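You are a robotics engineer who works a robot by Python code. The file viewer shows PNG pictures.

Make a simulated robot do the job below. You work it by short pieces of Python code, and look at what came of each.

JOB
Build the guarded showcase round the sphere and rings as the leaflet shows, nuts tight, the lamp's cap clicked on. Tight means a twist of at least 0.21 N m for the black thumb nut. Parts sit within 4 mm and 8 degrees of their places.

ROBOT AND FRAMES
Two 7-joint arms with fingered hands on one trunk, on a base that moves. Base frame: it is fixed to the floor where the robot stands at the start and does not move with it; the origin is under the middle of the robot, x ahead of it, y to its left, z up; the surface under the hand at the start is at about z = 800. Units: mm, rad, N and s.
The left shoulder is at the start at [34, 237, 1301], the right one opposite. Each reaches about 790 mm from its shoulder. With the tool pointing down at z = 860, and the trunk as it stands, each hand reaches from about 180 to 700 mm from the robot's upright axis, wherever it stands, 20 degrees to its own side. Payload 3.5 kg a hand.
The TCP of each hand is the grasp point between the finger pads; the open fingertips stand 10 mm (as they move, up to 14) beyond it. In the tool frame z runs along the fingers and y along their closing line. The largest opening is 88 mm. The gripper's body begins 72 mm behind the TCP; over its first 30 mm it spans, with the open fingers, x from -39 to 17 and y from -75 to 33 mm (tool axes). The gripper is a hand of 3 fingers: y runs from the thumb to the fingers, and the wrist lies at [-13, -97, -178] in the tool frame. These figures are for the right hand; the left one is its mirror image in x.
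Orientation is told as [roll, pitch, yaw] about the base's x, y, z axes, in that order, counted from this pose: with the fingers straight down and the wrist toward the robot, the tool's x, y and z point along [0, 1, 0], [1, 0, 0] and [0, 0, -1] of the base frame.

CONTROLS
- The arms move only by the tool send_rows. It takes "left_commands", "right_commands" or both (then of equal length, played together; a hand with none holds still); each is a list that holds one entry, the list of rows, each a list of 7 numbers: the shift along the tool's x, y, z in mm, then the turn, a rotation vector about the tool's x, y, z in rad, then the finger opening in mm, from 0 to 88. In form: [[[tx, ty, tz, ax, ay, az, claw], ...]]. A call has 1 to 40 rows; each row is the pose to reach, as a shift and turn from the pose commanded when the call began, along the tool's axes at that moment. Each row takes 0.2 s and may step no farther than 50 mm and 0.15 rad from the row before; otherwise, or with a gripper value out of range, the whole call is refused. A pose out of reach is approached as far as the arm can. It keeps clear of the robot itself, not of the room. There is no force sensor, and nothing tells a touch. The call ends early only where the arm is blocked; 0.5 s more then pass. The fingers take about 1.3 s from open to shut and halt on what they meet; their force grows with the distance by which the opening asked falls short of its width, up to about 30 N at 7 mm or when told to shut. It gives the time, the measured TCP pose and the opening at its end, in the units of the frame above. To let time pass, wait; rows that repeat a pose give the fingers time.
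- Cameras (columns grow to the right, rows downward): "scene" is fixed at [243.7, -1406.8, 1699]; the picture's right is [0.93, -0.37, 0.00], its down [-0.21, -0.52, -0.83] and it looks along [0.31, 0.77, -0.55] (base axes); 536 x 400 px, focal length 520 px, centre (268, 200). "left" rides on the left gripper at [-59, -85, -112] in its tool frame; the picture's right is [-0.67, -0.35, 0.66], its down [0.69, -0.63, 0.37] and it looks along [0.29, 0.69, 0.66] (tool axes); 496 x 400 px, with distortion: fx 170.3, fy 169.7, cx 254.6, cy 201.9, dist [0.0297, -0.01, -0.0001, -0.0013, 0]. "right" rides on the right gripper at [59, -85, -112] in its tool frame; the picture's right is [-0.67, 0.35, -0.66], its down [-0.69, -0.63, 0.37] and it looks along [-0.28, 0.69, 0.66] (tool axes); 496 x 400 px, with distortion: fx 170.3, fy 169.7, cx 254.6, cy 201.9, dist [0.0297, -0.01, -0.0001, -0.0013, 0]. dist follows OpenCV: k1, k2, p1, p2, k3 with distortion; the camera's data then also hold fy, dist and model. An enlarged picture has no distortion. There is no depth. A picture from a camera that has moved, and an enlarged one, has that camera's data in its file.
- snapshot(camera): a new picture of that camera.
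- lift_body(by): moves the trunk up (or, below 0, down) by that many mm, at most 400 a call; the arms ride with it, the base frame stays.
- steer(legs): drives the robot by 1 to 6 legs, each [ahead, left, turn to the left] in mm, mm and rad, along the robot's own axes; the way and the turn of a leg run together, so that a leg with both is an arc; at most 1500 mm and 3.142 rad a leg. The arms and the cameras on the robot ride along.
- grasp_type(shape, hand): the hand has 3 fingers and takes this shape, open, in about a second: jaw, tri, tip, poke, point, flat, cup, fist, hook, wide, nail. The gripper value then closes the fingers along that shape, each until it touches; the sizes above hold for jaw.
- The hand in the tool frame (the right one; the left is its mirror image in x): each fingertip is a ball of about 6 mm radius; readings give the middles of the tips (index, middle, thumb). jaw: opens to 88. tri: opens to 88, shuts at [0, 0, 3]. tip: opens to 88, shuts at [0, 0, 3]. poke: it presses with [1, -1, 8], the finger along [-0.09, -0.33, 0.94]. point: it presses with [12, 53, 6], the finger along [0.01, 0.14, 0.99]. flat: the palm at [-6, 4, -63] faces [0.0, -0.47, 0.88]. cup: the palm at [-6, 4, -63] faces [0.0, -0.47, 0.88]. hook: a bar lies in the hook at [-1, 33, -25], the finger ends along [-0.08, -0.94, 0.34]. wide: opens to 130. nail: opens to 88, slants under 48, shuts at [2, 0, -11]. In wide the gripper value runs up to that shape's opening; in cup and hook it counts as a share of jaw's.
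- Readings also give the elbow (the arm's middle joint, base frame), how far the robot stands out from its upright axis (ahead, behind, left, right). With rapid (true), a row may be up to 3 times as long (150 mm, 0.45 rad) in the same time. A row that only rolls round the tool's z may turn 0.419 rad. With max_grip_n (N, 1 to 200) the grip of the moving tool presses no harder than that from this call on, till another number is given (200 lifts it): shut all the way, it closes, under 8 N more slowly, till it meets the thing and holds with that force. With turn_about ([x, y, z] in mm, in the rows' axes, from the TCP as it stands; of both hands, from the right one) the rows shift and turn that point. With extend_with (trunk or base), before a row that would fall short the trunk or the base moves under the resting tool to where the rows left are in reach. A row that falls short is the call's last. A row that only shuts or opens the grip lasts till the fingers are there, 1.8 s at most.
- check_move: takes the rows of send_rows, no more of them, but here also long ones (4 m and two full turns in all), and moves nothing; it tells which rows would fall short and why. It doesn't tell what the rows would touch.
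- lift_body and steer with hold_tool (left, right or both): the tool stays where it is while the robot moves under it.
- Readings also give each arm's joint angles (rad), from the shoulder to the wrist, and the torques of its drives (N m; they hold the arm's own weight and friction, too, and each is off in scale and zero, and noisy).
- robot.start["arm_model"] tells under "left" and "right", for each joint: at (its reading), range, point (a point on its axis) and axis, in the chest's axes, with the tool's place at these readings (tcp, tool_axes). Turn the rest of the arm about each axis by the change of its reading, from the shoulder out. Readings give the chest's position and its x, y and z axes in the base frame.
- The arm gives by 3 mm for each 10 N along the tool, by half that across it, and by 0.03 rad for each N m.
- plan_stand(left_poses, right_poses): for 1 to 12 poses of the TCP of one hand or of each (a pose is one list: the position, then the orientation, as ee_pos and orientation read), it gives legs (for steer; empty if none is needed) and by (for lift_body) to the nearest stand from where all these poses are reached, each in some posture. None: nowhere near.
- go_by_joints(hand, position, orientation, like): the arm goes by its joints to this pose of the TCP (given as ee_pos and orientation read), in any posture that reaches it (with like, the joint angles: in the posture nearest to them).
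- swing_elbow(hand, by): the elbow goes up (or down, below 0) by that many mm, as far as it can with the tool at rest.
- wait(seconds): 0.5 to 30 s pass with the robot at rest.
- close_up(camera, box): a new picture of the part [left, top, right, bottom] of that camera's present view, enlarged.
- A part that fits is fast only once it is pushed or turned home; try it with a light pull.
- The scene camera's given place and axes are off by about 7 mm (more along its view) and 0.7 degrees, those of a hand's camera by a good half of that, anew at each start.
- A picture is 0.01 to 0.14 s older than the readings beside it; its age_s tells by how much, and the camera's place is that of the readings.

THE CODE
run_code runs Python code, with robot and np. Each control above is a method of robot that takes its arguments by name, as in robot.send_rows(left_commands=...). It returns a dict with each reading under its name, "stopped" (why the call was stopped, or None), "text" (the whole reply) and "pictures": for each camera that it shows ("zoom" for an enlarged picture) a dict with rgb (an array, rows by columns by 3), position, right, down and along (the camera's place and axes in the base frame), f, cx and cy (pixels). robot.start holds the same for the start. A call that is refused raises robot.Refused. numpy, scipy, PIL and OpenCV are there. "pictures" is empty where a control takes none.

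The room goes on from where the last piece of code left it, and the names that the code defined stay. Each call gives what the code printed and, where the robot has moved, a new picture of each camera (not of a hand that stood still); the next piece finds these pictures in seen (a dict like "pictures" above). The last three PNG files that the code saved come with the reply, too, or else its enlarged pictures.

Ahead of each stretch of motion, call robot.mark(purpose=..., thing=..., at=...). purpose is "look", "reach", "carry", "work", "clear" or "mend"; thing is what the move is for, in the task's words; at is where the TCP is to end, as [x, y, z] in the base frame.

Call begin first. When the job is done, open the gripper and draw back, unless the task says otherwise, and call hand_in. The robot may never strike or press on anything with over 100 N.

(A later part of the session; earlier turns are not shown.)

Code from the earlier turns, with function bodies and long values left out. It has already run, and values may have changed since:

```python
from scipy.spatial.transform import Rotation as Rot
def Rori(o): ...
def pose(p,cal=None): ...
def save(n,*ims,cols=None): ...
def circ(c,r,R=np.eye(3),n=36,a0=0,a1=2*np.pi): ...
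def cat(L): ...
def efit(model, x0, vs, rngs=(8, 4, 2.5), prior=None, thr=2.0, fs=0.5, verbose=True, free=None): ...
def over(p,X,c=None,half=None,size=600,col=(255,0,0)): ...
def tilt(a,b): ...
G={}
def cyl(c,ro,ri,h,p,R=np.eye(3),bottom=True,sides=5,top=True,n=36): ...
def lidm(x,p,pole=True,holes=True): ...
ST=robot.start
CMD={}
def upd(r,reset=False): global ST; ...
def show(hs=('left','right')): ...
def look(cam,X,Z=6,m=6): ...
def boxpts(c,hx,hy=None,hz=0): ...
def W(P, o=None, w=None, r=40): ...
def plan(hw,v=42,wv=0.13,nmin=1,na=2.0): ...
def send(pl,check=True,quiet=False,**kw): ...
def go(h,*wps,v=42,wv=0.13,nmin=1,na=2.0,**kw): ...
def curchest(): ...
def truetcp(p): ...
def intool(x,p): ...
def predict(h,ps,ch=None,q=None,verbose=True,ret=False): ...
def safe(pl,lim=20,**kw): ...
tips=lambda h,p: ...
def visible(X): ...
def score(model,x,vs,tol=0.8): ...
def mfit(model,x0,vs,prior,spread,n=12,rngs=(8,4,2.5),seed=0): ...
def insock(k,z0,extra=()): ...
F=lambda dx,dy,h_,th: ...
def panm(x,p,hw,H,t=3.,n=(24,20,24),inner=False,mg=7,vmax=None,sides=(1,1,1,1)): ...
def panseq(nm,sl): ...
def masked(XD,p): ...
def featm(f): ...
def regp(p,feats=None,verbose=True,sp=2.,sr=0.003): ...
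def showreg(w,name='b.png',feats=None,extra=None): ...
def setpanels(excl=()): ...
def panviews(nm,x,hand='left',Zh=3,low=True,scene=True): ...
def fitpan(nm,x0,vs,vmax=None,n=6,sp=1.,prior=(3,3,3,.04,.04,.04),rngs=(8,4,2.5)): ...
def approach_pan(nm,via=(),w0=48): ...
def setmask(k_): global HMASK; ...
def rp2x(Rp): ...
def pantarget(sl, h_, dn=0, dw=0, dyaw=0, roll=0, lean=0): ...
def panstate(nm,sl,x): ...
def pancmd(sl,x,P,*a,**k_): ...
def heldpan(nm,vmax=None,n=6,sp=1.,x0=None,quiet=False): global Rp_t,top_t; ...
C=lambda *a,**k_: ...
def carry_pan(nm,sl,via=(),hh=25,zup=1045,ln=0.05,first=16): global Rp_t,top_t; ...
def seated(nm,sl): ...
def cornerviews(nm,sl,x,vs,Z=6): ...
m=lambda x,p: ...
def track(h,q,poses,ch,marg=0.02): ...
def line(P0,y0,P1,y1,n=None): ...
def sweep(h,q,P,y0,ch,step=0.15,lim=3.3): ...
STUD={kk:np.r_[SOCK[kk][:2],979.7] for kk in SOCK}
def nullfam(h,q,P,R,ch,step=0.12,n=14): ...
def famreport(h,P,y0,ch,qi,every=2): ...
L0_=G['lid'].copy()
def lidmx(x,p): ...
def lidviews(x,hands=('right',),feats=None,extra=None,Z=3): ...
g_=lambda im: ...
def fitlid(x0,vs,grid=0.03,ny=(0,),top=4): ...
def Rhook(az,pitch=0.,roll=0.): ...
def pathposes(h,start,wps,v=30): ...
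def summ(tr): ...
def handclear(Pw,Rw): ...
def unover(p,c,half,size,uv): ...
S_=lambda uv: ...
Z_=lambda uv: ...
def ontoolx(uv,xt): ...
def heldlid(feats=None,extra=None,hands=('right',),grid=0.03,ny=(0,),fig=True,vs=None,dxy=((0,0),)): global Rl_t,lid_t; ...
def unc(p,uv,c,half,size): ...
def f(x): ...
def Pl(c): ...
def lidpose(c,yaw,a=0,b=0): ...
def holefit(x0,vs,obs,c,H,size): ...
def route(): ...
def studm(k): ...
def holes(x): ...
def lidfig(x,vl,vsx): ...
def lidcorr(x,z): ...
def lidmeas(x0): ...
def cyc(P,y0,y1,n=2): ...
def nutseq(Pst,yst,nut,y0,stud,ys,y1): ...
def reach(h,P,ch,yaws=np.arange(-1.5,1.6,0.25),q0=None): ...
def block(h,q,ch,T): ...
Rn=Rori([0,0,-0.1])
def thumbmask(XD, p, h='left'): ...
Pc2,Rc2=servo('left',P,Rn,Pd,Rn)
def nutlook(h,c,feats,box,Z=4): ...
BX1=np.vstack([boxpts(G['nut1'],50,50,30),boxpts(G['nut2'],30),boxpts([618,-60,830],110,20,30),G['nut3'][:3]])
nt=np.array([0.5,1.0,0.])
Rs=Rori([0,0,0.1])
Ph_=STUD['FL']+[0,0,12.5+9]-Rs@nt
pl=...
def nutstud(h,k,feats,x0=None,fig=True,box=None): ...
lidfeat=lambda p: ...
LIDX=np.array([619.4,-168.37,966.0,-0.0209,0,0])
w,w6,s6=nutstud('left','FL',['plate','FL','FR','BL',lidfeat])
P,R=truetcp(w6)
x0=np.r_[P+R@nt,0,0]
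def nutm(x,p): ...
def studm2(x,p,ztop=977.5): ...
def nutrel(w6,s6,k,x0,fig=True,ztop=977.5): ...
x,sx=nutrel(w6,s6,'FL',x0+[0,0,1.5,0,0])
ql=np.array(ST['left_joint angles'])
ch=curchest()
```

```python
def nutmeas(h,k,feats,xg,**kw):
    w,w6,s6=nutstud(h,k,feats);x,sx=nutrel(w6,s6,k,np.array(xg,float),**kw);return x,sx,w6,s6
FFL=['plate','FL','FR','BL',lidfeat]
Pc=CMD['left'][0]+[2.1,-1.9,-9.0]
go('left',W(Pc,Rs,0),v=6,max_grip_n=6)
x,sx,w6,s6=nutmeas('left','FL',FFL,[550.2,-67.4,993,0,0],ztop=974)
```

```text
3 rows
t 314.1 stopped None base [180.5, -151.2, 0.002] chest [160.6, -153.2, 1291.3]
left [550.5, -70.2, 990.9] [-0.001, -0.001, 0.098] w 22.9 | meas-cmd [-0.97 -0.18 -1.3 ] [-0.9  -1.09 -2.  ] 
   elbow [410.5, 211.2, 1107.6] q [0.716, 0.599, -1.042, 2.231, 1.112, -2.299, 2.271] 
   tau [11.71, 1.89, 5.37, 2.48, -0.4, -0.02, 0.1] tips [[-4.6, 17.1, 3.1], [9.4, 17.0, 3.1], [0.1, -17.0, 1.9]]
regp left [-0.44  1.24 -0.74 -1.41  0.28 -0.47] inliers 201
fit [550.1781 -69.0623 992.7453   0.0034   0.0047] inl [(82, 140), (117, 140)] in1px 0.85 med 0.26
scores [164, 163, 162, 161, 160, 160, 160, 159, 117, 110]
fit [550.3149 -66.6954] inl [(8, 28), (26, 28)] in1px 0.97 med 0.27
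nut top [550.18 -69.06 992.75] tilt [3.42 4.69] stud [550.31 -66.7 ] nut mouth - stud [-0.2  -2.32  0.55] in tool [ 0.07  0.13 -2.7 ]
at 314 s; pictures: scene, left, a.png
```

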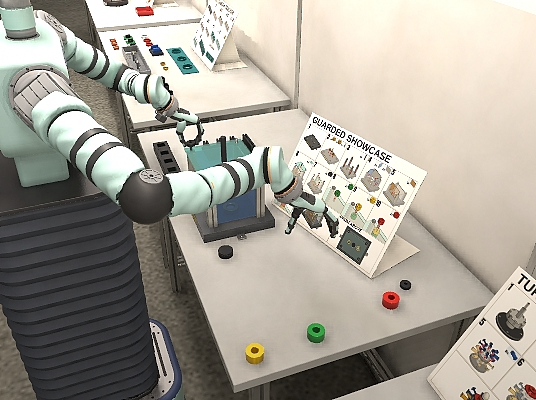

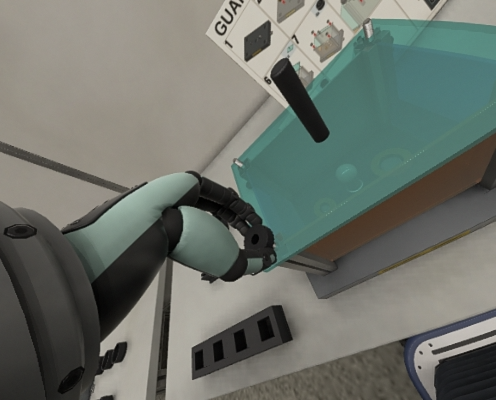

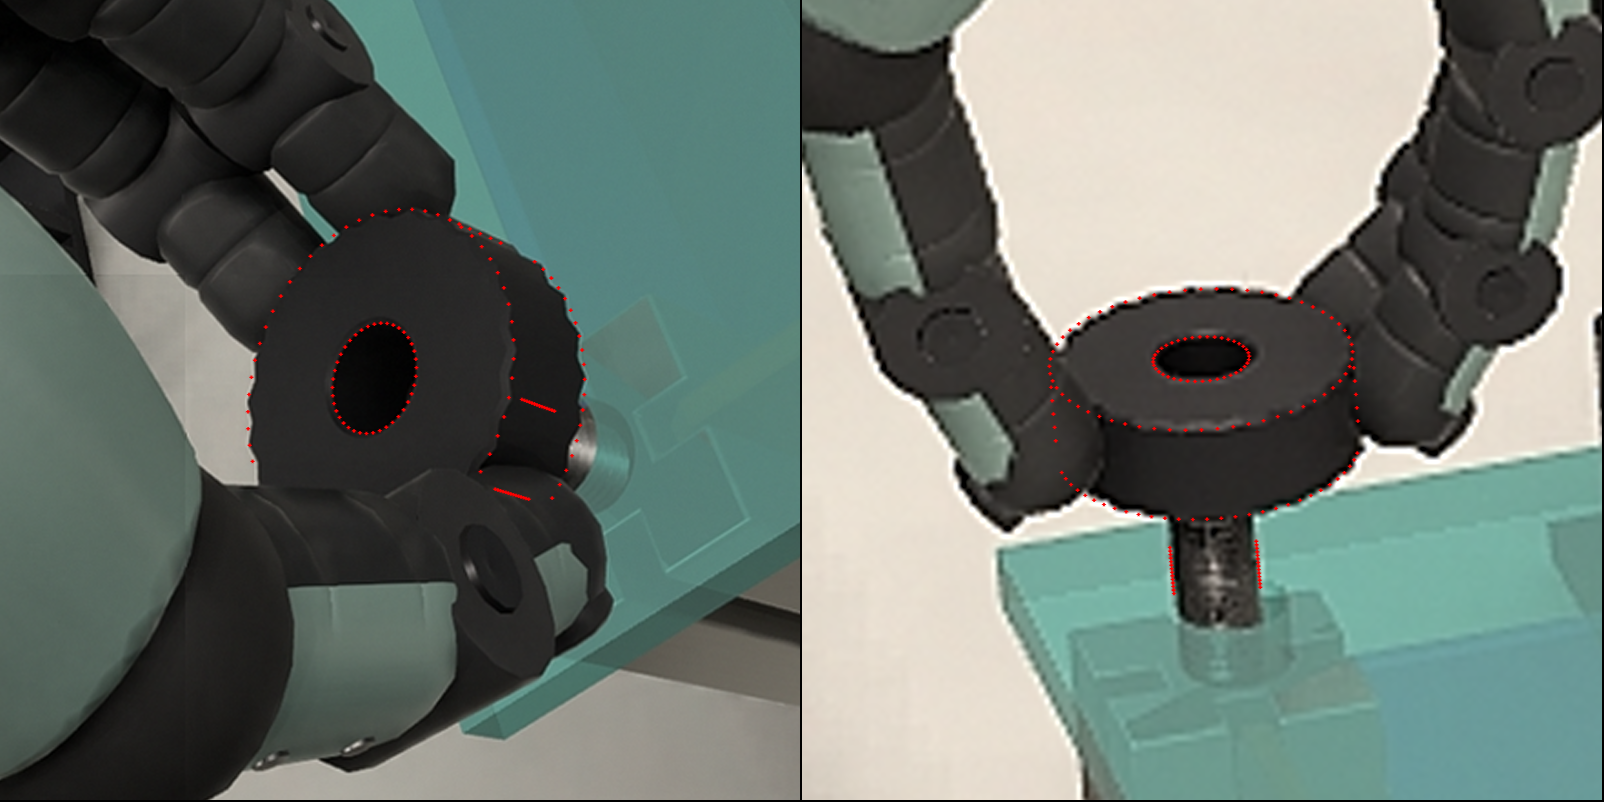

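```python
Pc=CMD['left'][0]+[0.1,2.4,0]
send({'left':[(Pc,Rs,0.),(Pc+[0,0,-1.5],Rs,0.),(Pc+[0,0,-3],Rs,0.)]},max_grip_n=6)
x,sx,w6,s6=nutmeas('left','FL',FFL,[550.2,-67.4,990,0,0],ztop=972)
```

```text
3 rows
t 314.9 stopped None base [180.5, -151.2, 0.002] chest [160.2, -153.3, 1291.4]
left [551.7, -67.9, 990.0] [0.0, -0.002, 0.097] w 23.3 | meas-cmd [ 0.13 -0.28  0.8 ] [ 0.2  -1.99 -3.  ] 
   elbow [410.2, 212.6, 1104.4] q [0.712, 0.609, -1.042, 2.229, 1.098, -2.274, 2.253] 
   tau [10.39, 2.99, 4.92, 1.67, -0.3, -0.09, 0.09] tips [[-4.6, 17.1, 3.1], [9.4, 17.0, 3.1], [0.1, -17.0, 1.9]]
regp left [ 0.86  0.16  0.6  -0.96  1.58 -0.72] inliers 190
fit [551.0754 -66.599  991.8268  -0.0322   0.025 ] inl [(70, 140), (117, 140)] in1px 0.88 med 0.34
scores [154, 154, 153, 153, 152, 152, 151, 150, 141, 63]
fit [550.5783 -66.9545] inl [(2, 28), (26, 28)] in1px 1.00 med 0.23
nut top [551.08 -66.6  991.83] tilt [-32.16  24.99] stud [550.58 -66.95] nut mouth - stud [ 0.18 -0.05 -0.36] in tool [ 1.42 -1.22 -1.42]
at 315 s; pictures: scene, a.png
```

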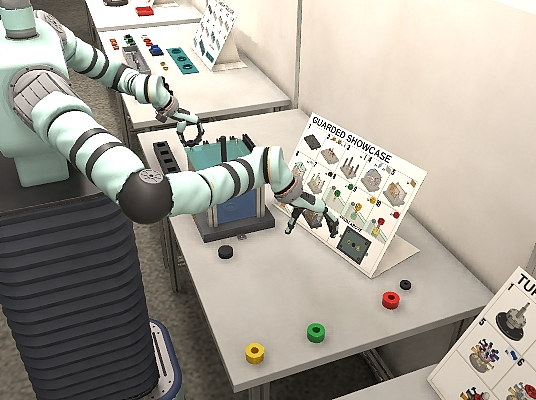

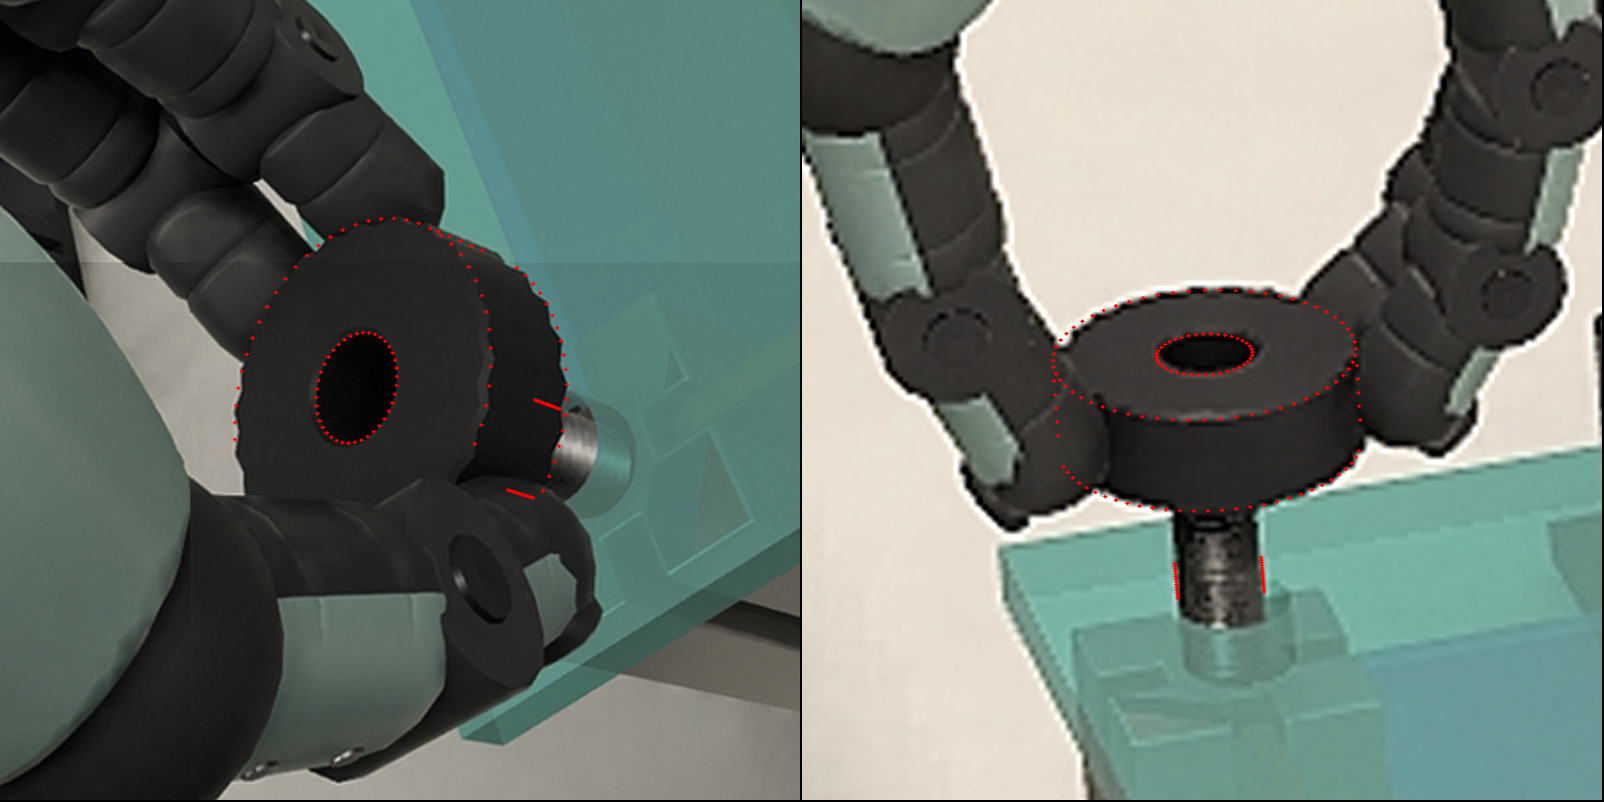

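```python
robot.mark(purpose='work',thing='thumb nut',at=[550.8,-67.0,985.0])
AXT={'left':np.array([0.7,0.,0]),'right':np.array([-0.7,0.,0])}
def turnposes(h,A,y0,y1,z0,z1,w=0.,step=0.148,A0=None):
    n=int(np.ceil(abs(y1-y0)/step));out=[]
    for i in range(1,n+1):
        s=i/n;R=Rori([0,0,y0+(y1-y0)*s]);a=np.array(A[:2],float) if A0 is None else np.array(A0[:2])+(np.array(A[:2])-A0[:2])*min(1,s*3)
        out.append((np.r_[a,z0+(z1-z0)*s]-R@AXT[h],R,w))
    return out
A0=CMD['left'][0]+Rs@AXT['left'];A=np.array([550.8,-67.1])
send({'left':turnposes('left',A,0.1,-1.35,A0[2],A0[2]-1.0,A0=A0)},max_grip_n=8)
def nutm_s(x,p): return nutm(x,p)
w,w6,s6=nutstud('left','FL',['plate','FL','FR','BL','BR',lidfeat])
x,sx=nutrel(w6,s6,'FL',np.array([550.5,-67.2,990.5,0,0]),ztop=972)
```

```text
10 rows
t 317.6 stopped None base [180.5, -151.2, 0.002] chest [159.7, -151.9, 1291.8]
left [550.4, -67.6, 988.3] [-0.004, -0.001, -1.354] w 22.6 | meas-cmd [ 0.28 -0.35  0.1 ] [-1.84  3.69 -4.  ] 
   elbow [422.4, 289.4, 1215.9] q [0.946, 0.984, -1.194, 2.046, 1.553, -0.939, 0.087] 
   tau [13.81, 3.65, 7.23, 1.29, -0.15, 0.72, 0.1] tips [[-4.9, 15.5, 2.5], [9.7, 17.1, 3.6], [0.1, -17.0, 1.9]]
regp left [-0.64 -2.38  0.25 -0.68 -0.59  2.28] inliers 357
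fit [552.1356 -68.6699 989.1003   0.0165   0.0677] inl [(69, 140), (80, 140)] in1px 0.74 med 0.46
scores [96, 95, 95, 95, 94, 83, 76, 40, 37, 34]
fit [551.4542 -68.2022] inl [(4, 28), (24, 28)] in1px 1.00 med 0.12
nut top [552.14 -68.67 989.1 ] tilt [16.48 67.67] stud [551.45 -68.2 ] nut mouth - stud [-0.16 -0.26 -3.07] in tool [ 2.36 -0.72 -0.46]
at 318 s; pictures: scene, left, a.png
```

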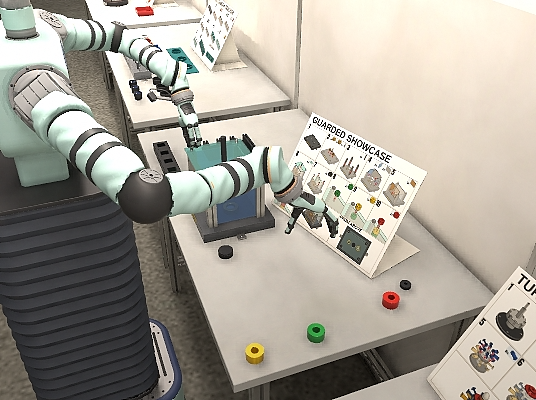

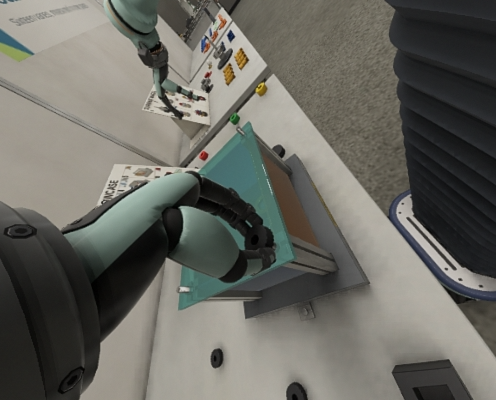

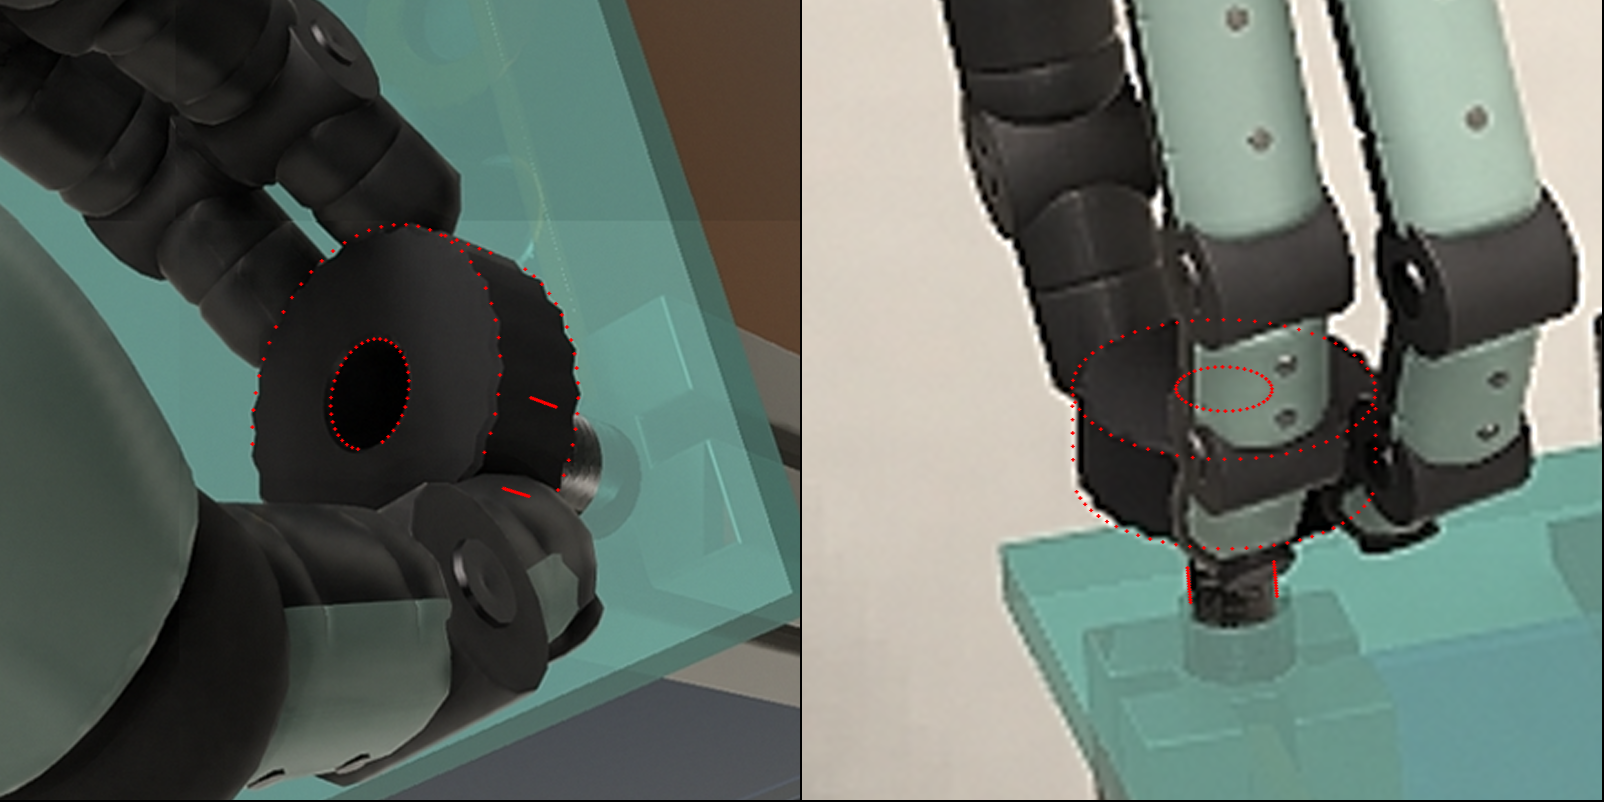

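```python
AXT['left']=np.array([2.3,0.3,0]);A0=CMD['left'][0]+CMD['left'][1]@AXT['left'];A=np.array([550.9,-66.8]);print(A0)
ps=turnposes('left',A,-1.35,-3.0,A0[2],A0[2]-3.0,A0=A0);predict('left',ps)
send({'left':ps},max_grip_n=8)
w,w6,s6=nutstud('left','FL',['plate','FL','FR','BL','BR',lidfeat])
x,sx=nutrel(w6,s6,'FL',np.array([550.8,-67.4,987,0,0]),ztop=970)
```

```text
[552.43 -67.04 988.2 ]
left end elbow [ 494.4   171.53 1222.75] q [ 1.21  0.59 -1.32  1.44  2.59 -1.98 -1.3 ] bad [] column 205 
   near: {'postFL': (58, 10, 'palm')}
12 rows
t 320.6 stopped None base [180.5, -151.2, 0.002] chest [161.0, -152.2, 1292.1]
left [551.3, -65.2, 986.8] [-0.002, 0.0, -3.006] w 22.6 | meas-cmd [ 0.43 -0.72  1.6 ] [ 1.98  0.28 -6.  ] 
   elbow [492.1, 172.6, 1223.7] q [1.201, 0.604, -1.302, 1.471, 2.583, -1.997, -1.279] 
   tau [18.01, 3.29, 7.16, 0.99, 0.12, 0.13, 0.1] tips [[-4.9, 15.5, 2.5], [9.7, 17.1, 3.6], [0.1, -17.0, 1.9]]
regp left [-1.   -1.77  0.6   5.42  5.08  0.32] inliers 181
fit [550.0654 -69.1341 986.2017   0.0487  -0.0292] inl [(62, 140), (123, 140)] in1px 0.84 med 0.29
scores [154, 152, 150, 150, 148, 146, 131, 118, 53, 22]
fit [551.0048 -65.616 ] inl [(14, 28), (18, 28)] in1px 1.00 med 0.15
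nut top [550.07 -69.13 986.2 ] tilt [ 48.73 -29.21] stud [551.   -65.62] nut mouth - stud [-0.57 -2.91 -5.98] in tool [2.77 0.06 1.19]
at 321 s; pictures: scene, left, a.png
```

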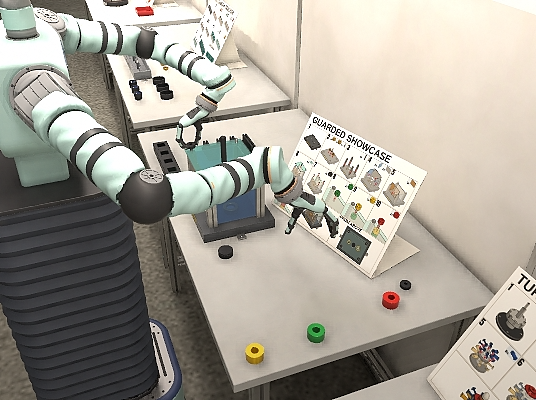

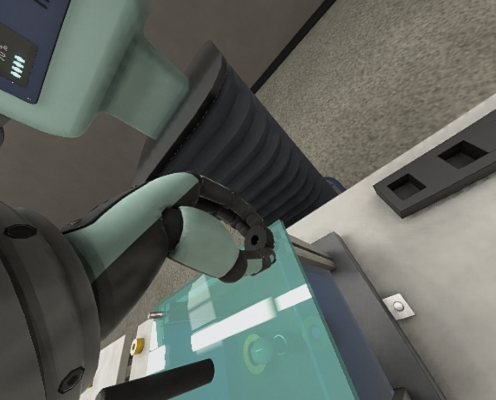

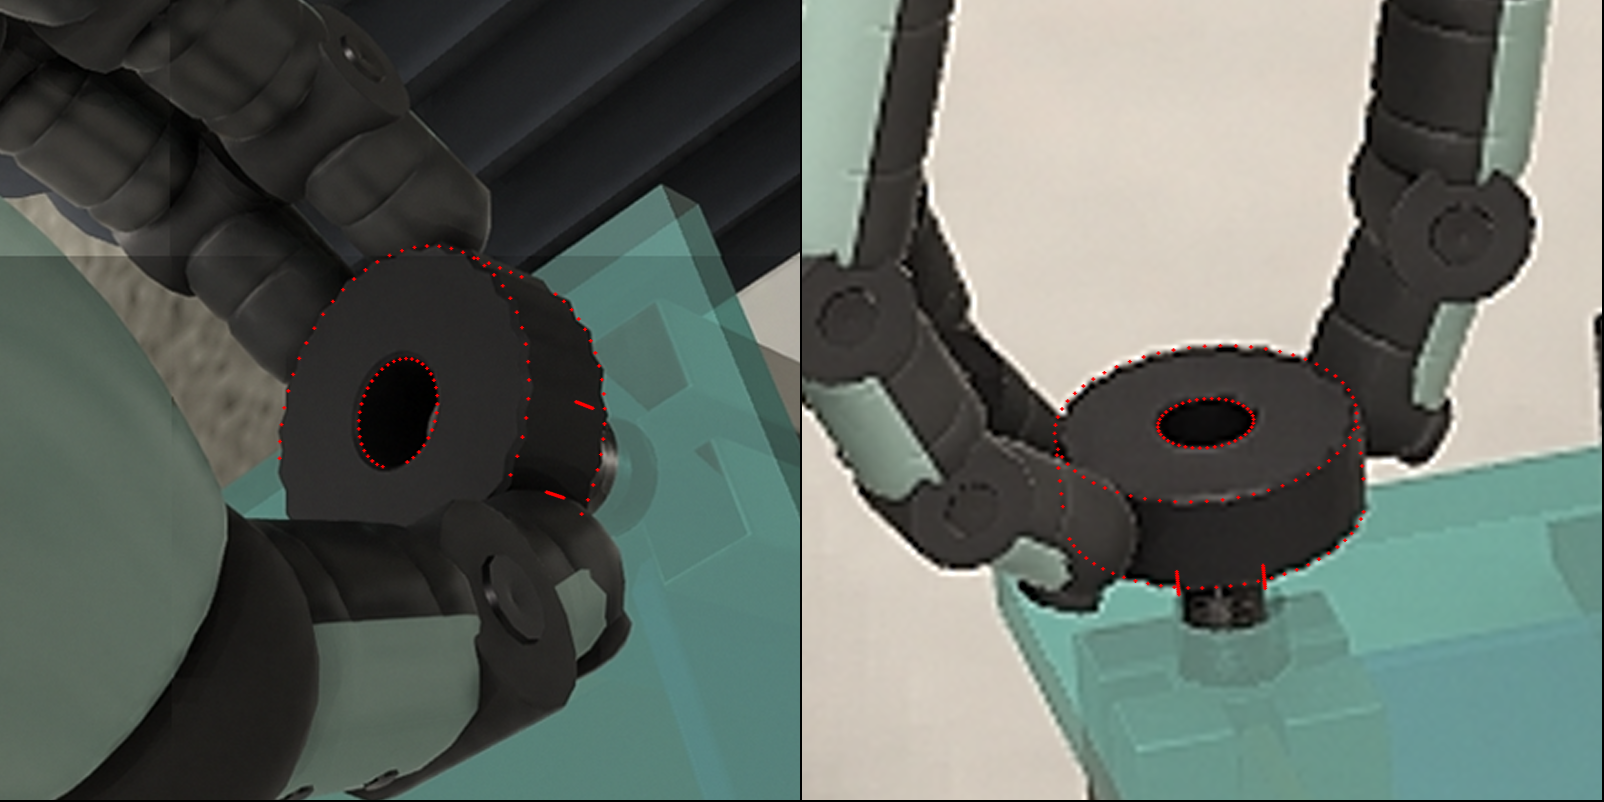

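```python
def roll(h,dyaw,w,ax=None,step=0.41,pre=None,ease=True,**kw):
    # pure roll about the nut's axis; dyaw in base yaw (negative = clockwise from above)
    ax=AXT[h] if ax is None else ax;P0,R0,_=CMD[h]
    a=abs(dyaw)
    if ease:
        n=int(np.ceil(a/step+1.0));inc=np.ones(n);inc[0]=inc[-1]=0.5
    else: n=int(np.ceil(a/step));inc=np.ones(n)
    th=np.cumsum(inc)/inc.sum()*(-dyaw)
    rows=([[0,0,0,0,0,0,float(pre)]] if pre is not None else [])+[[0,0,0,0,0,float(t),float(w)] for t in th]
    r=robot.send_rows(**{h+'_commands':[rows]},turn_about=[float(v) for v in ax],**kw);upd(r)
    R1=R0@Rot.from_rotvec([0,0,-dyaw]).as_matrix();CMD[h]=[P0+R0@ax-R1@ax,R1,w]
    if r['stopped'] or 'short' in r['text']: print('!!!',r['text']);raise RuntimeError('stopped')
    return r
print(robot.check_move(left_commands=[[[0,0,0,0,0,-0.41*i,40] for i in range(1,8)]],turn_about=[2.3,0.3,0])['text'])
t0=ST['t'];roll('left',3.1,40,pre=40);print(ST['t']-t0);show(('left',))
w,w6,s6=nutstud('left','FL',FFL)
x,sx=nutrel(w6,s6,'FL',np.array([550.8,-67.4,982,0,0]),ztop=968)
```

```text
every row is in reach
left fingertips at the last pose, as now bent (base frame): [[565.0, -76.0, 982.0], [568.0, -61.0, 981.0], [533.0, -67.0, 983.0]]
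3.5
t 324.1 stopped None base [180.5, -151.2, 0.002] chest [159.7, -153.1, 1292.6]
left [550.6, -69.1, 984.9] [0.0, 0.0, 0.098] w 39.7 | meas-cmd [-0.23  0.02 -0.3 ] [ 0.  0. -2.] 
   elbow [417.4, 219.3, 1118.3] q [0.742, 0.628, -1.094, 2.222, 1.086, -2.234, 2.279] 
   tau [12.43, 1.58, 5.64, 2.82, -0.38, -0.26, 0.17] tips [[-4.7, 26.4, 3.2], [9.6, 25.5, 2.3], [0.1, -26.0, 1.7]]
regp left [ 0.15  1.18  1.87 -0.04  3.82  1.93] inliers 172
fit [550.6529 -67.5889 982.4385  -0.0043  -0.0003] inl [(103, 140), (118, 140)] in1px 0.84 med 0.34
scores [178, 178, 177, 176, 176, 175, 175, 174, 173, 72]
fit [549.1744 -67.4101] inl [(0, 28), (14, 28)] in1px 1.00 med 0.03
nut top [550.65 -67.59 982.44] tilt [-4.34 -0.3 ] stud [549.17 -67.41] nut mouth - stud [ 1.48 -0.23 -9.76] in tool [0.13 0.49 4.03]
at 324 s; pictures: scene, left, a.png
```

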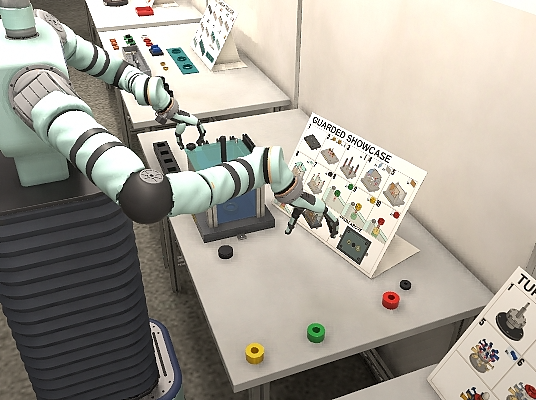

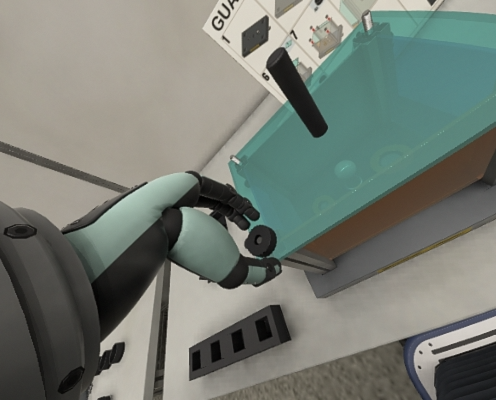

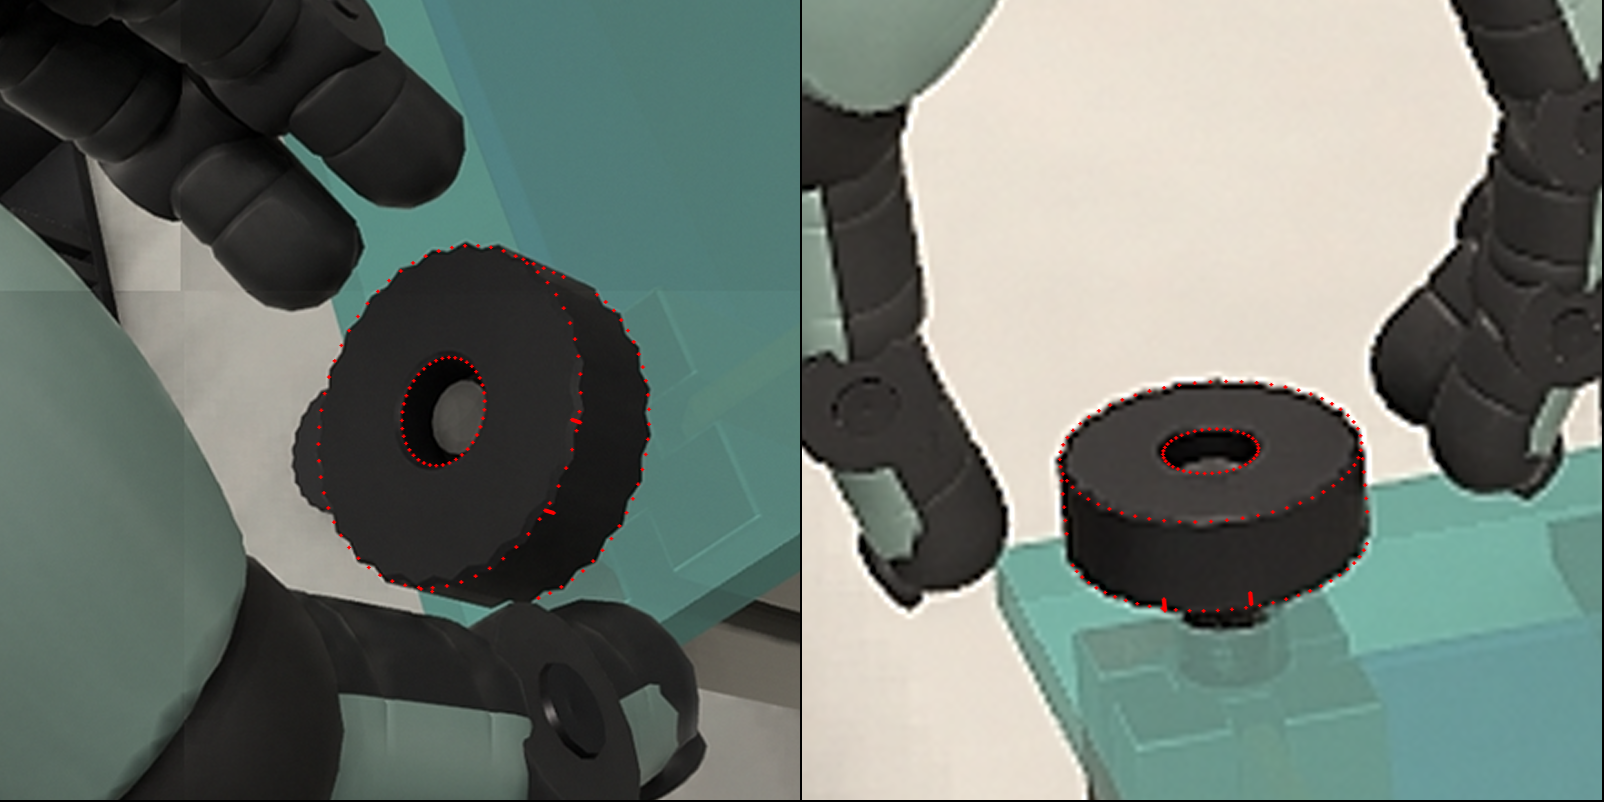

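```python
def nuth(k,zg,fig=False):
    s6=look('scene',boxpts(STUD[k]+[0,0,5],35,35,35))
    x=mfit(lambda y,p: cyl(y[:3],13.72,4.35,9.15,p,n=60),np.r_[STUD[k][:2],zg],[s6],[1,0.05,2],np.array([0.5,0,1]),n=8,rngs=(8,4,2.5))
    return x,s6
P0,R0,_=CMD['left'];Pc=P0+[0,0,-3.8]
send({'left':[(Pc,R0,36.)]},quiet=True);send({'left':[(Pc,R0,0.)]},max_grip_n=10)
send({'left':[(Pc+[0,0,-1.0],R0,0.)]},quiet=True)
roll('left',-3.1,0,step=0.28);show(('left',))
w,w6,s6=nutstud('left','FL',FFL)
x,sx=nutrel(w6,s6,'FL',np.array([550.6,-67.5,981.5,0,0]),ztop=968)
```

```text
1 rows
t 326.2 stopped None base [180.5, -151.2, 0.002] chest [159.8, -152.9, 1292.6]
left [549.5, -69.3, 980.8] [0.002, 0.0, 0.098] w 22.9 | meas-cmd [-1.33 -0.18 -0.6 ] [ 1.99  0.2  -2.  ] 
   elbow [416.0, 216.2, 1114.7] q [0.738, 0.625, -1.103, 2.215, 1.072, -2.225, 2.276] 
   tau [11.88, 2.63, 5.74, 3.03, -0.29, -0.15, 0.14] tips [[-5.0, 16.4, 3.6], [8.9, 17.6, 3.4], [0.0, -16.7, 2.6]]
t 330.0 stopped None base [180.5, -151.2, 0.002] chest [160.2, -152.8, 1292.6]
left [553.1, -65.7, 981.9] [0.001, -0.001, -2.998] w 21.4 | meas-cmd [ 2.23 -1.22  1.5 ] [-1.13  0.85  2.  ] 
   elbow [493.2, 172.4, 1232.4] q [1.234, 0.607, -1.372, 1.457, 2.585, -1.922, -1.342] 
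   tau [19.08, 2.99, 7.56, 1.53, 0.2, 0.28, 0.09] tips [[-5.4, 16.0, 2.8], [9.8, 16.4, 3.1], [0.0, -16.7, 2.6]]
regp left [-1.94  0.13  0.68  2.51  4.81 -0.95] inliers 187
fit [550.719  -68.9949 981.9399   0.0093  -0.002 ] inl [(67, 140), (120, 140)] in1px 0.84 med 0.24
scores [147, 147, 146, 146, 107, 106, 102, 84, 40, 37]
fit [547.704  -67.9588] inl [(2, 28), (6, 28)] in1px 1.00 med 0.31
nut top [550.72 -68.99 981.94] tilt [ 9.26 -2.02] stud [547.7  -67.96] nut mouth - stud [  3.04  -0.92 -10.26] in tool [3.76 0.38 0.82]
at 330 s; pictures: scene, left, a.png
```

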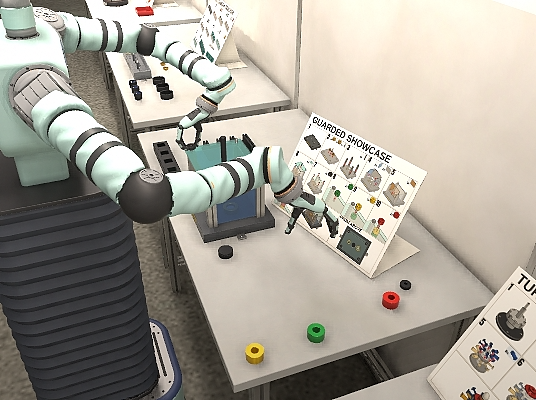

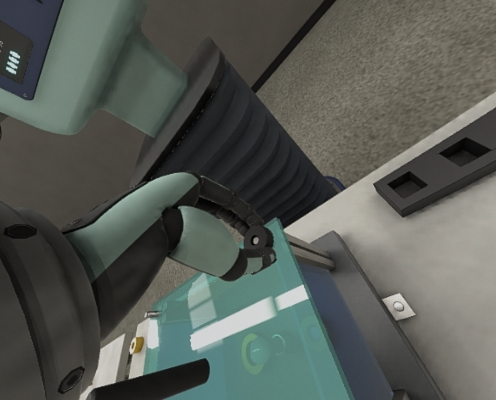

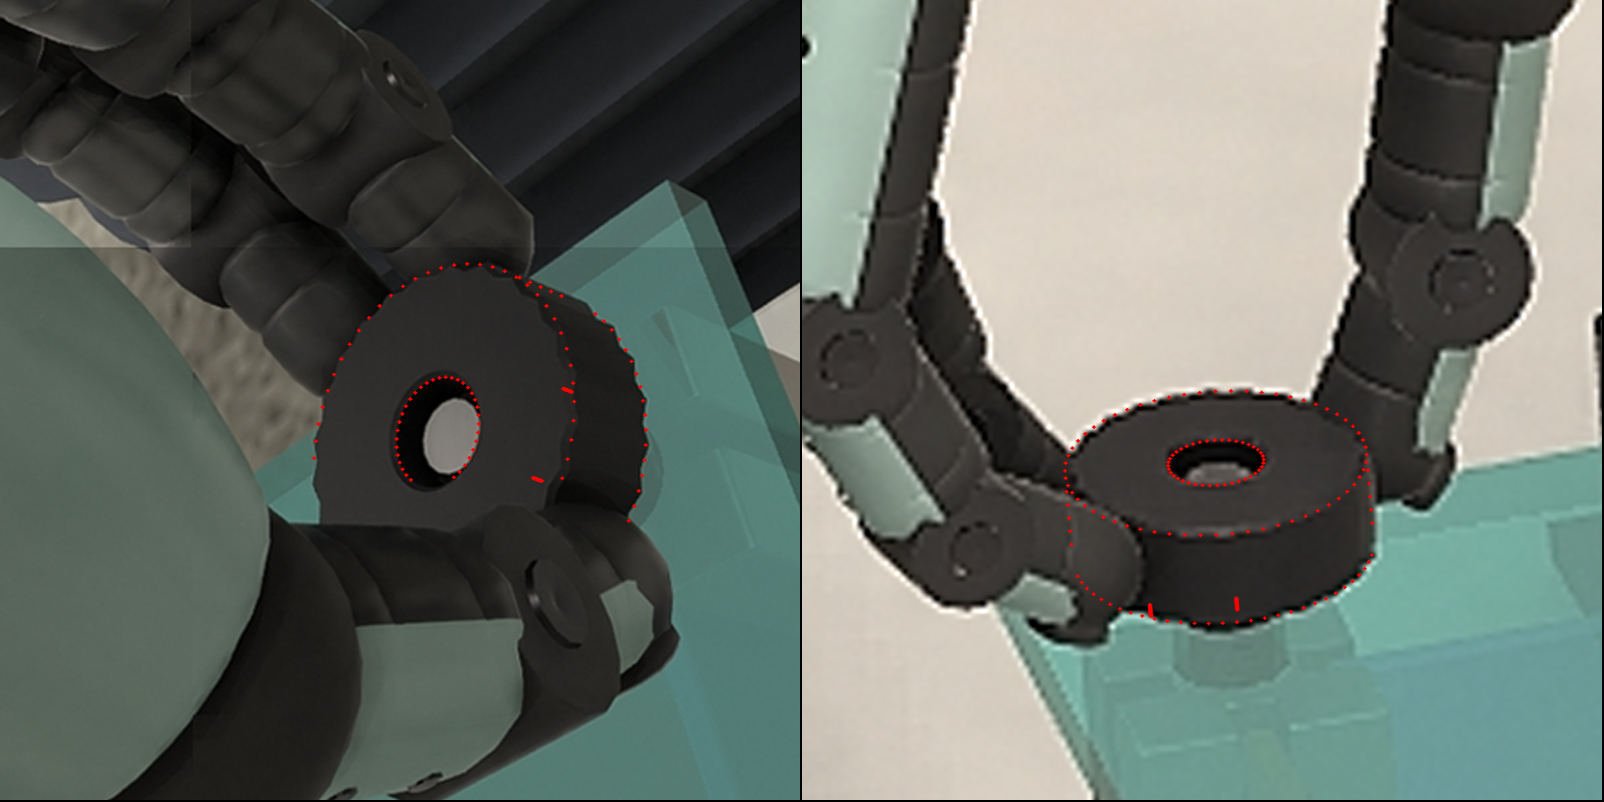

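```python
def nutstm(x,p):
    # x: nut top centre, tilt a,b, depth of the stud's tip under the nut's top
    R=tilt(x[3],x[4]);X,D=circ(np.array(x[:3])-R[:,2]*x[5],3.1,R,30);o,_=pose(p)
    if x[5]>0:
        d=X-o;t=((x[:3]-o)@R[:,2])/(d@R[:,2]);hid=np.linalg.norm(o+d*t[:,None]-x[:3],axis=1)>4.2;X=X.copy();X[hid]=o+np.array([0,0,1e4])
    return cat([nutm(x,p),(X,D)])
def nutdepth(h,k,d0,fig=True,feats=None):
    w,w6,s6=nutstud(h,k,feats or FFL);vs=[w6,s6] if SCENE_OK else [w6]
    x=mfit(nutm,np.r_[STUD[k][:2],979.7+d0,0,0],vs,[3,3,3 if SCENE_OK else 0.3,.03,.03],np.array([1.2,1.2,0.7*SCENE_OK,0,0]),n=8,rngs=(12,7,4,2.5))
    c=[]
    for d in d0+np.array([-1,-0.5,0,0.5,1]):
        y=efit(nutstm,np.r_[x,d],[w6],prior=[0,0,0,0,0,2],rngs=(4,2.5),verbose=False);c.append((score(nutstm,y,[w6]),y))
    y=max(c,key=lambda r:r[0])[1];print('depth',y[5],[(a,round(b[5],2)) for a,b in c],'nut',x[:3],x[3:]*1e3,'in tool',intool(x,w6)[0])
    if fig: save('a.png',*[over(p,visible(nutstm(y,p)[0]),c=STUD[k]+[0,0,-3],half=hf,size=700) for p,hf in((w6,170),(s6,75))])
    return y,w6,s6
SCENE_OK=True
y,w6,s6=nutdepth('left','FL',2.2,fig=False)
def rollrows(th0,th1,w,step,sh0,sh1):
    # eased roll from th0 to th1 (tool z); the shift is made in the first short row
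    a=abs(th1-th0);e=0.14;n=int(np.ceil((a-2*e)/step));inc=np.r_[e,np.full(n,(a-2*e)/n),e];th=th0+np.sign(th1-th0)*np.cumsum(inc)
    return [[*map(float,sh1),0,0,float(t),float(w)] for t in th]
def stroke(h,back,fwd,dz=0.6,N=10,step=0.28,wopen=38,dxy=(0,0)):
    # open, wind back, shut, turn clockwise
    ax=AXT[h];P0,R0,_=CMD[h];sh=R0.T@np.array([dxy[0],dxy[1],-dz]);rows=[]
    if back: rows+=[[0,0,0,0,0,0,float(wopen)]]+rollrows(0,-back,wopen,0.41,0*sh,sh)
    else: sh=0*sh
    if fwd: rows+=[[*map(float,sh),0,0,float(-back),0.]]+rollrows(-back,fwd-back,0,step,sh,sh)
    r=robot.send_rows(**{h+'_commands':[rows]},turn_about=[float(v) for v in ax],max_grip_n=N);upd(r)
    R1=R0@Rot.from_rotvec([0,0,fwd-back]).as_matrix();CMD[h]=[P0+R0@ax+R0@sh-R1@ax,R1,rows[-1][6]];show((h,))
    if r['stopped'] or 'short' in r['text']: print('!!!',r['text']);raise RuntimeError('stopped')
stroke('left',3.1,3.1,dz=0.3)
y,w6,s6=nutdepth('left','FL',y[5]-0.6)
```

```text
regp left [ -2.22   3.55  -3.06 -12.83   4.82   0.78] inliers 153
fit [551.3968 -66.4978 980.5718   0.0094   0.0004] inl [(66, 140), (116, 140)] in1px 0.85 med 0.22
scores [153, 153, 152, 149, 148, 145, 119, 50]
depth 1.7876379250475312 [(51, np.float64(1.2)), (59, np.float64(1.79)), (58, np.float64(1.78)), (58, np.float64(1.8)), (52, np.float64(2.11))] nut [551.4  -66.5  980.57] [9.4  0.43] in tool [ 3.   -0.57 -0.43]
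t 337.1 stopped None base [180.5, -151.2, 0.002] chest [160.2, -153.4, 1294.2]
left [552.7, -64.4, 979.6] [-0.001, -0.001, -2.998] w 19.8 | meas-cmd [ 1.83  0.08 -0.5 ] [0.85 1.13 2.  ] 
   elbow [498.9, 172.3, 1237.7] q [1.26, 0.613, -1.414, 1.454, 2.595, -1.883, -1.377] 
   tau [19.24, 3.53, 8.0, 0.58, 0.11, 0.12, 0.18] tips [[-4.4, 16.4, 3.1], [9.8, 16.4, 3.1], [0.0, -16.7, 2.6]]
regp left [-1.35 -0.65 -0.03  5.83  5.13  0.94] inliers 198
fit [550.9235 -68.4253 981.4757   0.0058  -0.0036] inl [(63, 140), (121, 140)] in1px 0.86 med 0.33
scores [146, 145, 144, 143, 117, 96, 68, 40]
depth 1.1326592620617246 [(67, np.float64(1.11)), (69, np.float64(1.13)), (69, np.float64(1.12)), (67, np.float64(1.2)), (62, np.float64(1.21))] nut [550.92 -68.43 981.48] [ 5.84 -3.55] in tool [ 3.92  0.5  -1.95]
at 337 s; pictures: scene, a.png
```

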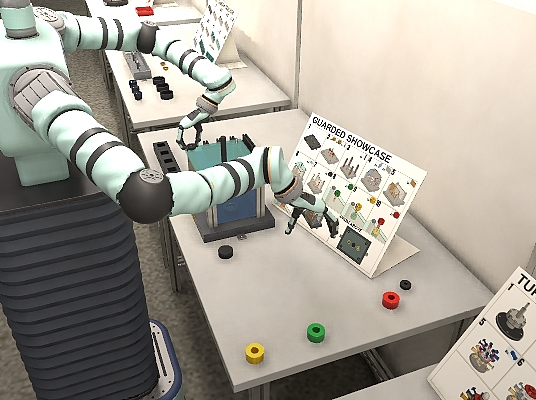

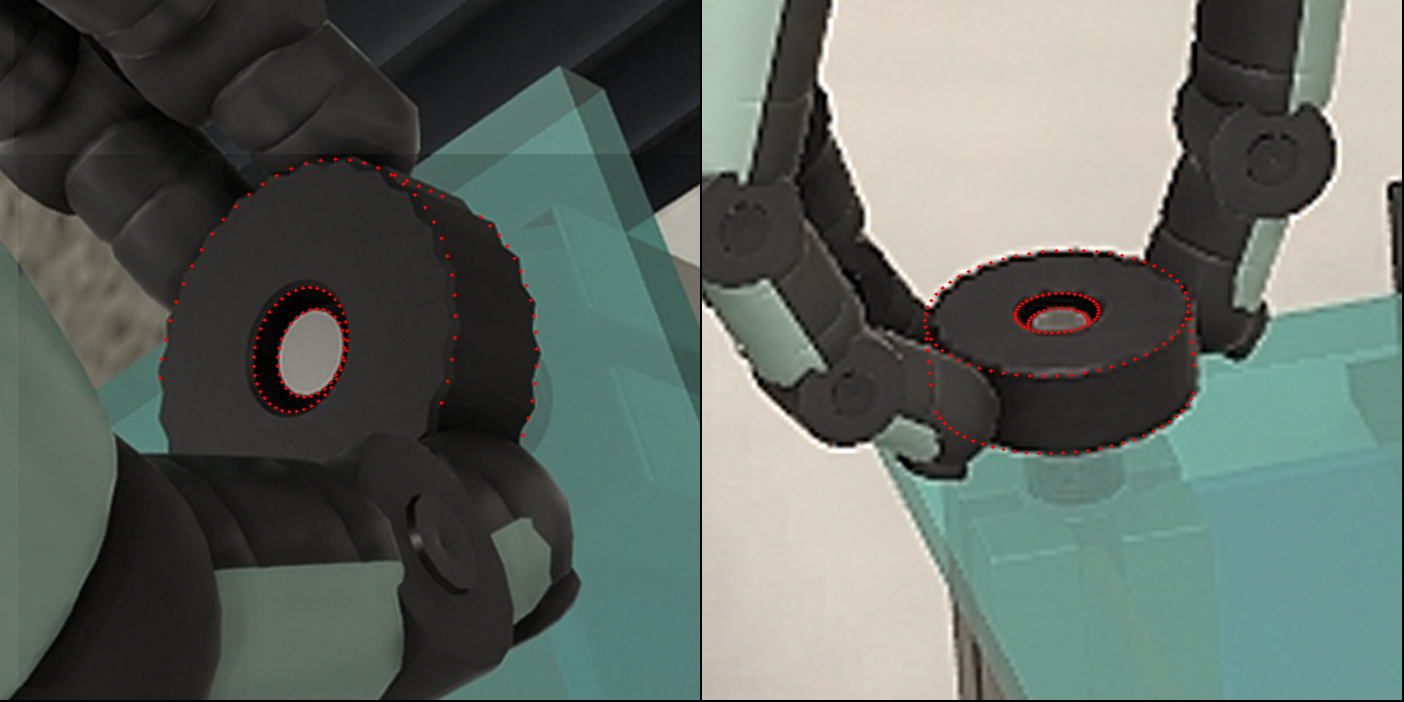

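```python
for i in range(3):
    stroke('left',3.1,3.1,dz=0.35)
    y,w6,s6=nutdepth('left','FL',y[5]-0.62)
```

```text
t 344.4 stopped None base [180.5, -151.2, 0.002] chest [159.8, -152.9, 1293.7]
left [552.2, -63.8, 979.9] [0.006, -0.002, -2.999] w 20.3 | meas-cmd [1.33 0.68 0.15] [-6.22  1.13  1.01] 
   elbow [497.6, 173.1, 1239.0] q [1.264, 0.616, -1.419, 1.459, 2.594, -1.868, -1.389] 
   tau [17.38, 2.64, 7.82, 0.47, 0.12, 0.38, 0.04] tips [[-4.4, 15.4, 3.7], [8.4, 17.6, 3.0], [0.0, -16.7, 2.6]]
regp left [-1.78 -0.58 -1.24 -3.88  5.08 -1.42] inliers 139
fit [551.4827 -69.2373 980.0356   0.0133  -0.0029] inl [(55, 140), (116, 140)] in1px 0.80 med 0.41
scores [124, 86, 64, 64, 60, 47, 36, 26]
depth 0.5076469220482719 [(62, np.float64(0.51)), (60, np.float64(0.51)), (62, np.float64(0.54)), (63, np.float64(0.51)), (63, np.float64(0.53))] nut [551.48 -69.24 980.04] [13.32 -2.86] in tool [ 4.74 -1.07 -0.67]
t 351.7 stopped None base [180.5, -151.2, 0.002] chest [161.0, -153.0, 1292.1]
left [550.5, -65.4, 979.3] [0.003, -0.004, -3.0] w 20.8 | meas-cmd [-0.37 -0.92 -0.1 ] [-3.53  3.54  0.01] 
   elbow [498.9, 168.7, 1240.3] q [1.279, 0.613, -1.442, 1.456, 2.604, -1.855, -1.4] 
   tau [18.21, 4.4, 6.85, 0.54, 0.07, -0.02, 0.16] tips [[-5.0, 16.7, 2.8], [9.1, 16.0, 3.2], [0.3, -17.0, 2.7]]
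regp left [ 0.06 -0.95 -0.03  3.6   3.82 -2.13] inliers 186
fit [550.6059 -67.7686 980.0085   0.001    0.0065] inl [(75, 140), (110, 140)] in1px 0.74 med 0.44
scores [124, 121, 118, 117, 108, 92, 85, 82]
depth -0.1396751152118645 [(69, np.float64(-0.18)), (72, np.float64(-0.03)), (68, np.float64(-0.16)), (74, np.float64(-0.14)), (68, np.float64(-0.02))] nut [550.61 -67.77 980.01] [0.96 6.5 ] in tool [ 2.05 -0.34 -0.7 ]
t 358.7 stopped None base [180.5, -151.2, 0.002] chest [161.7, -153.7, 1290.9]
left [550.2, -65.0, 979.2] [0.0, -0.003, -2.995] w 20.5 | meas-cmd [-0.67 -0.52  0.15] [-0.43  2.97  5.  ] 
   elbow [499.9, 171.2, 1249.9] q [1.311, 0.623, -1.485, 1.466, 2.62, -1.813, -1.426] 
   tau [19.03, 3.56, 7.81, 0.08, 0.24, 0.27, 0.18] tips [[-5.3, 15.6, 2.9], [9.3, 17.9, 3.4], [0.0, -15.7, 3.0]]
regp left [-1.77 -0.1  -1.08  1.97  4.69  0.49] inliers 193
fit [550.1217 -68.8277 979.4156   0.012   -0.0028] inl [(48, 140), (107, 140)] in1px 0.85 med 0.40
scores [121, 118, 117, 97, 91, 89, 57, 47]
depth -0.6879075747918384 [(56, np.float64(-0.79)), (54, np.float64(-0.71)), (54, np.float64(-0.71)), (56, np.float64(-0.73)), (57, np.float64(-0.69))] nut [550.12 -68.83 979.42] [11.95 -2.76] in tool [ 4.19 -1.58 -1.09]
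at 359 s; pictures: scene, a.png
```

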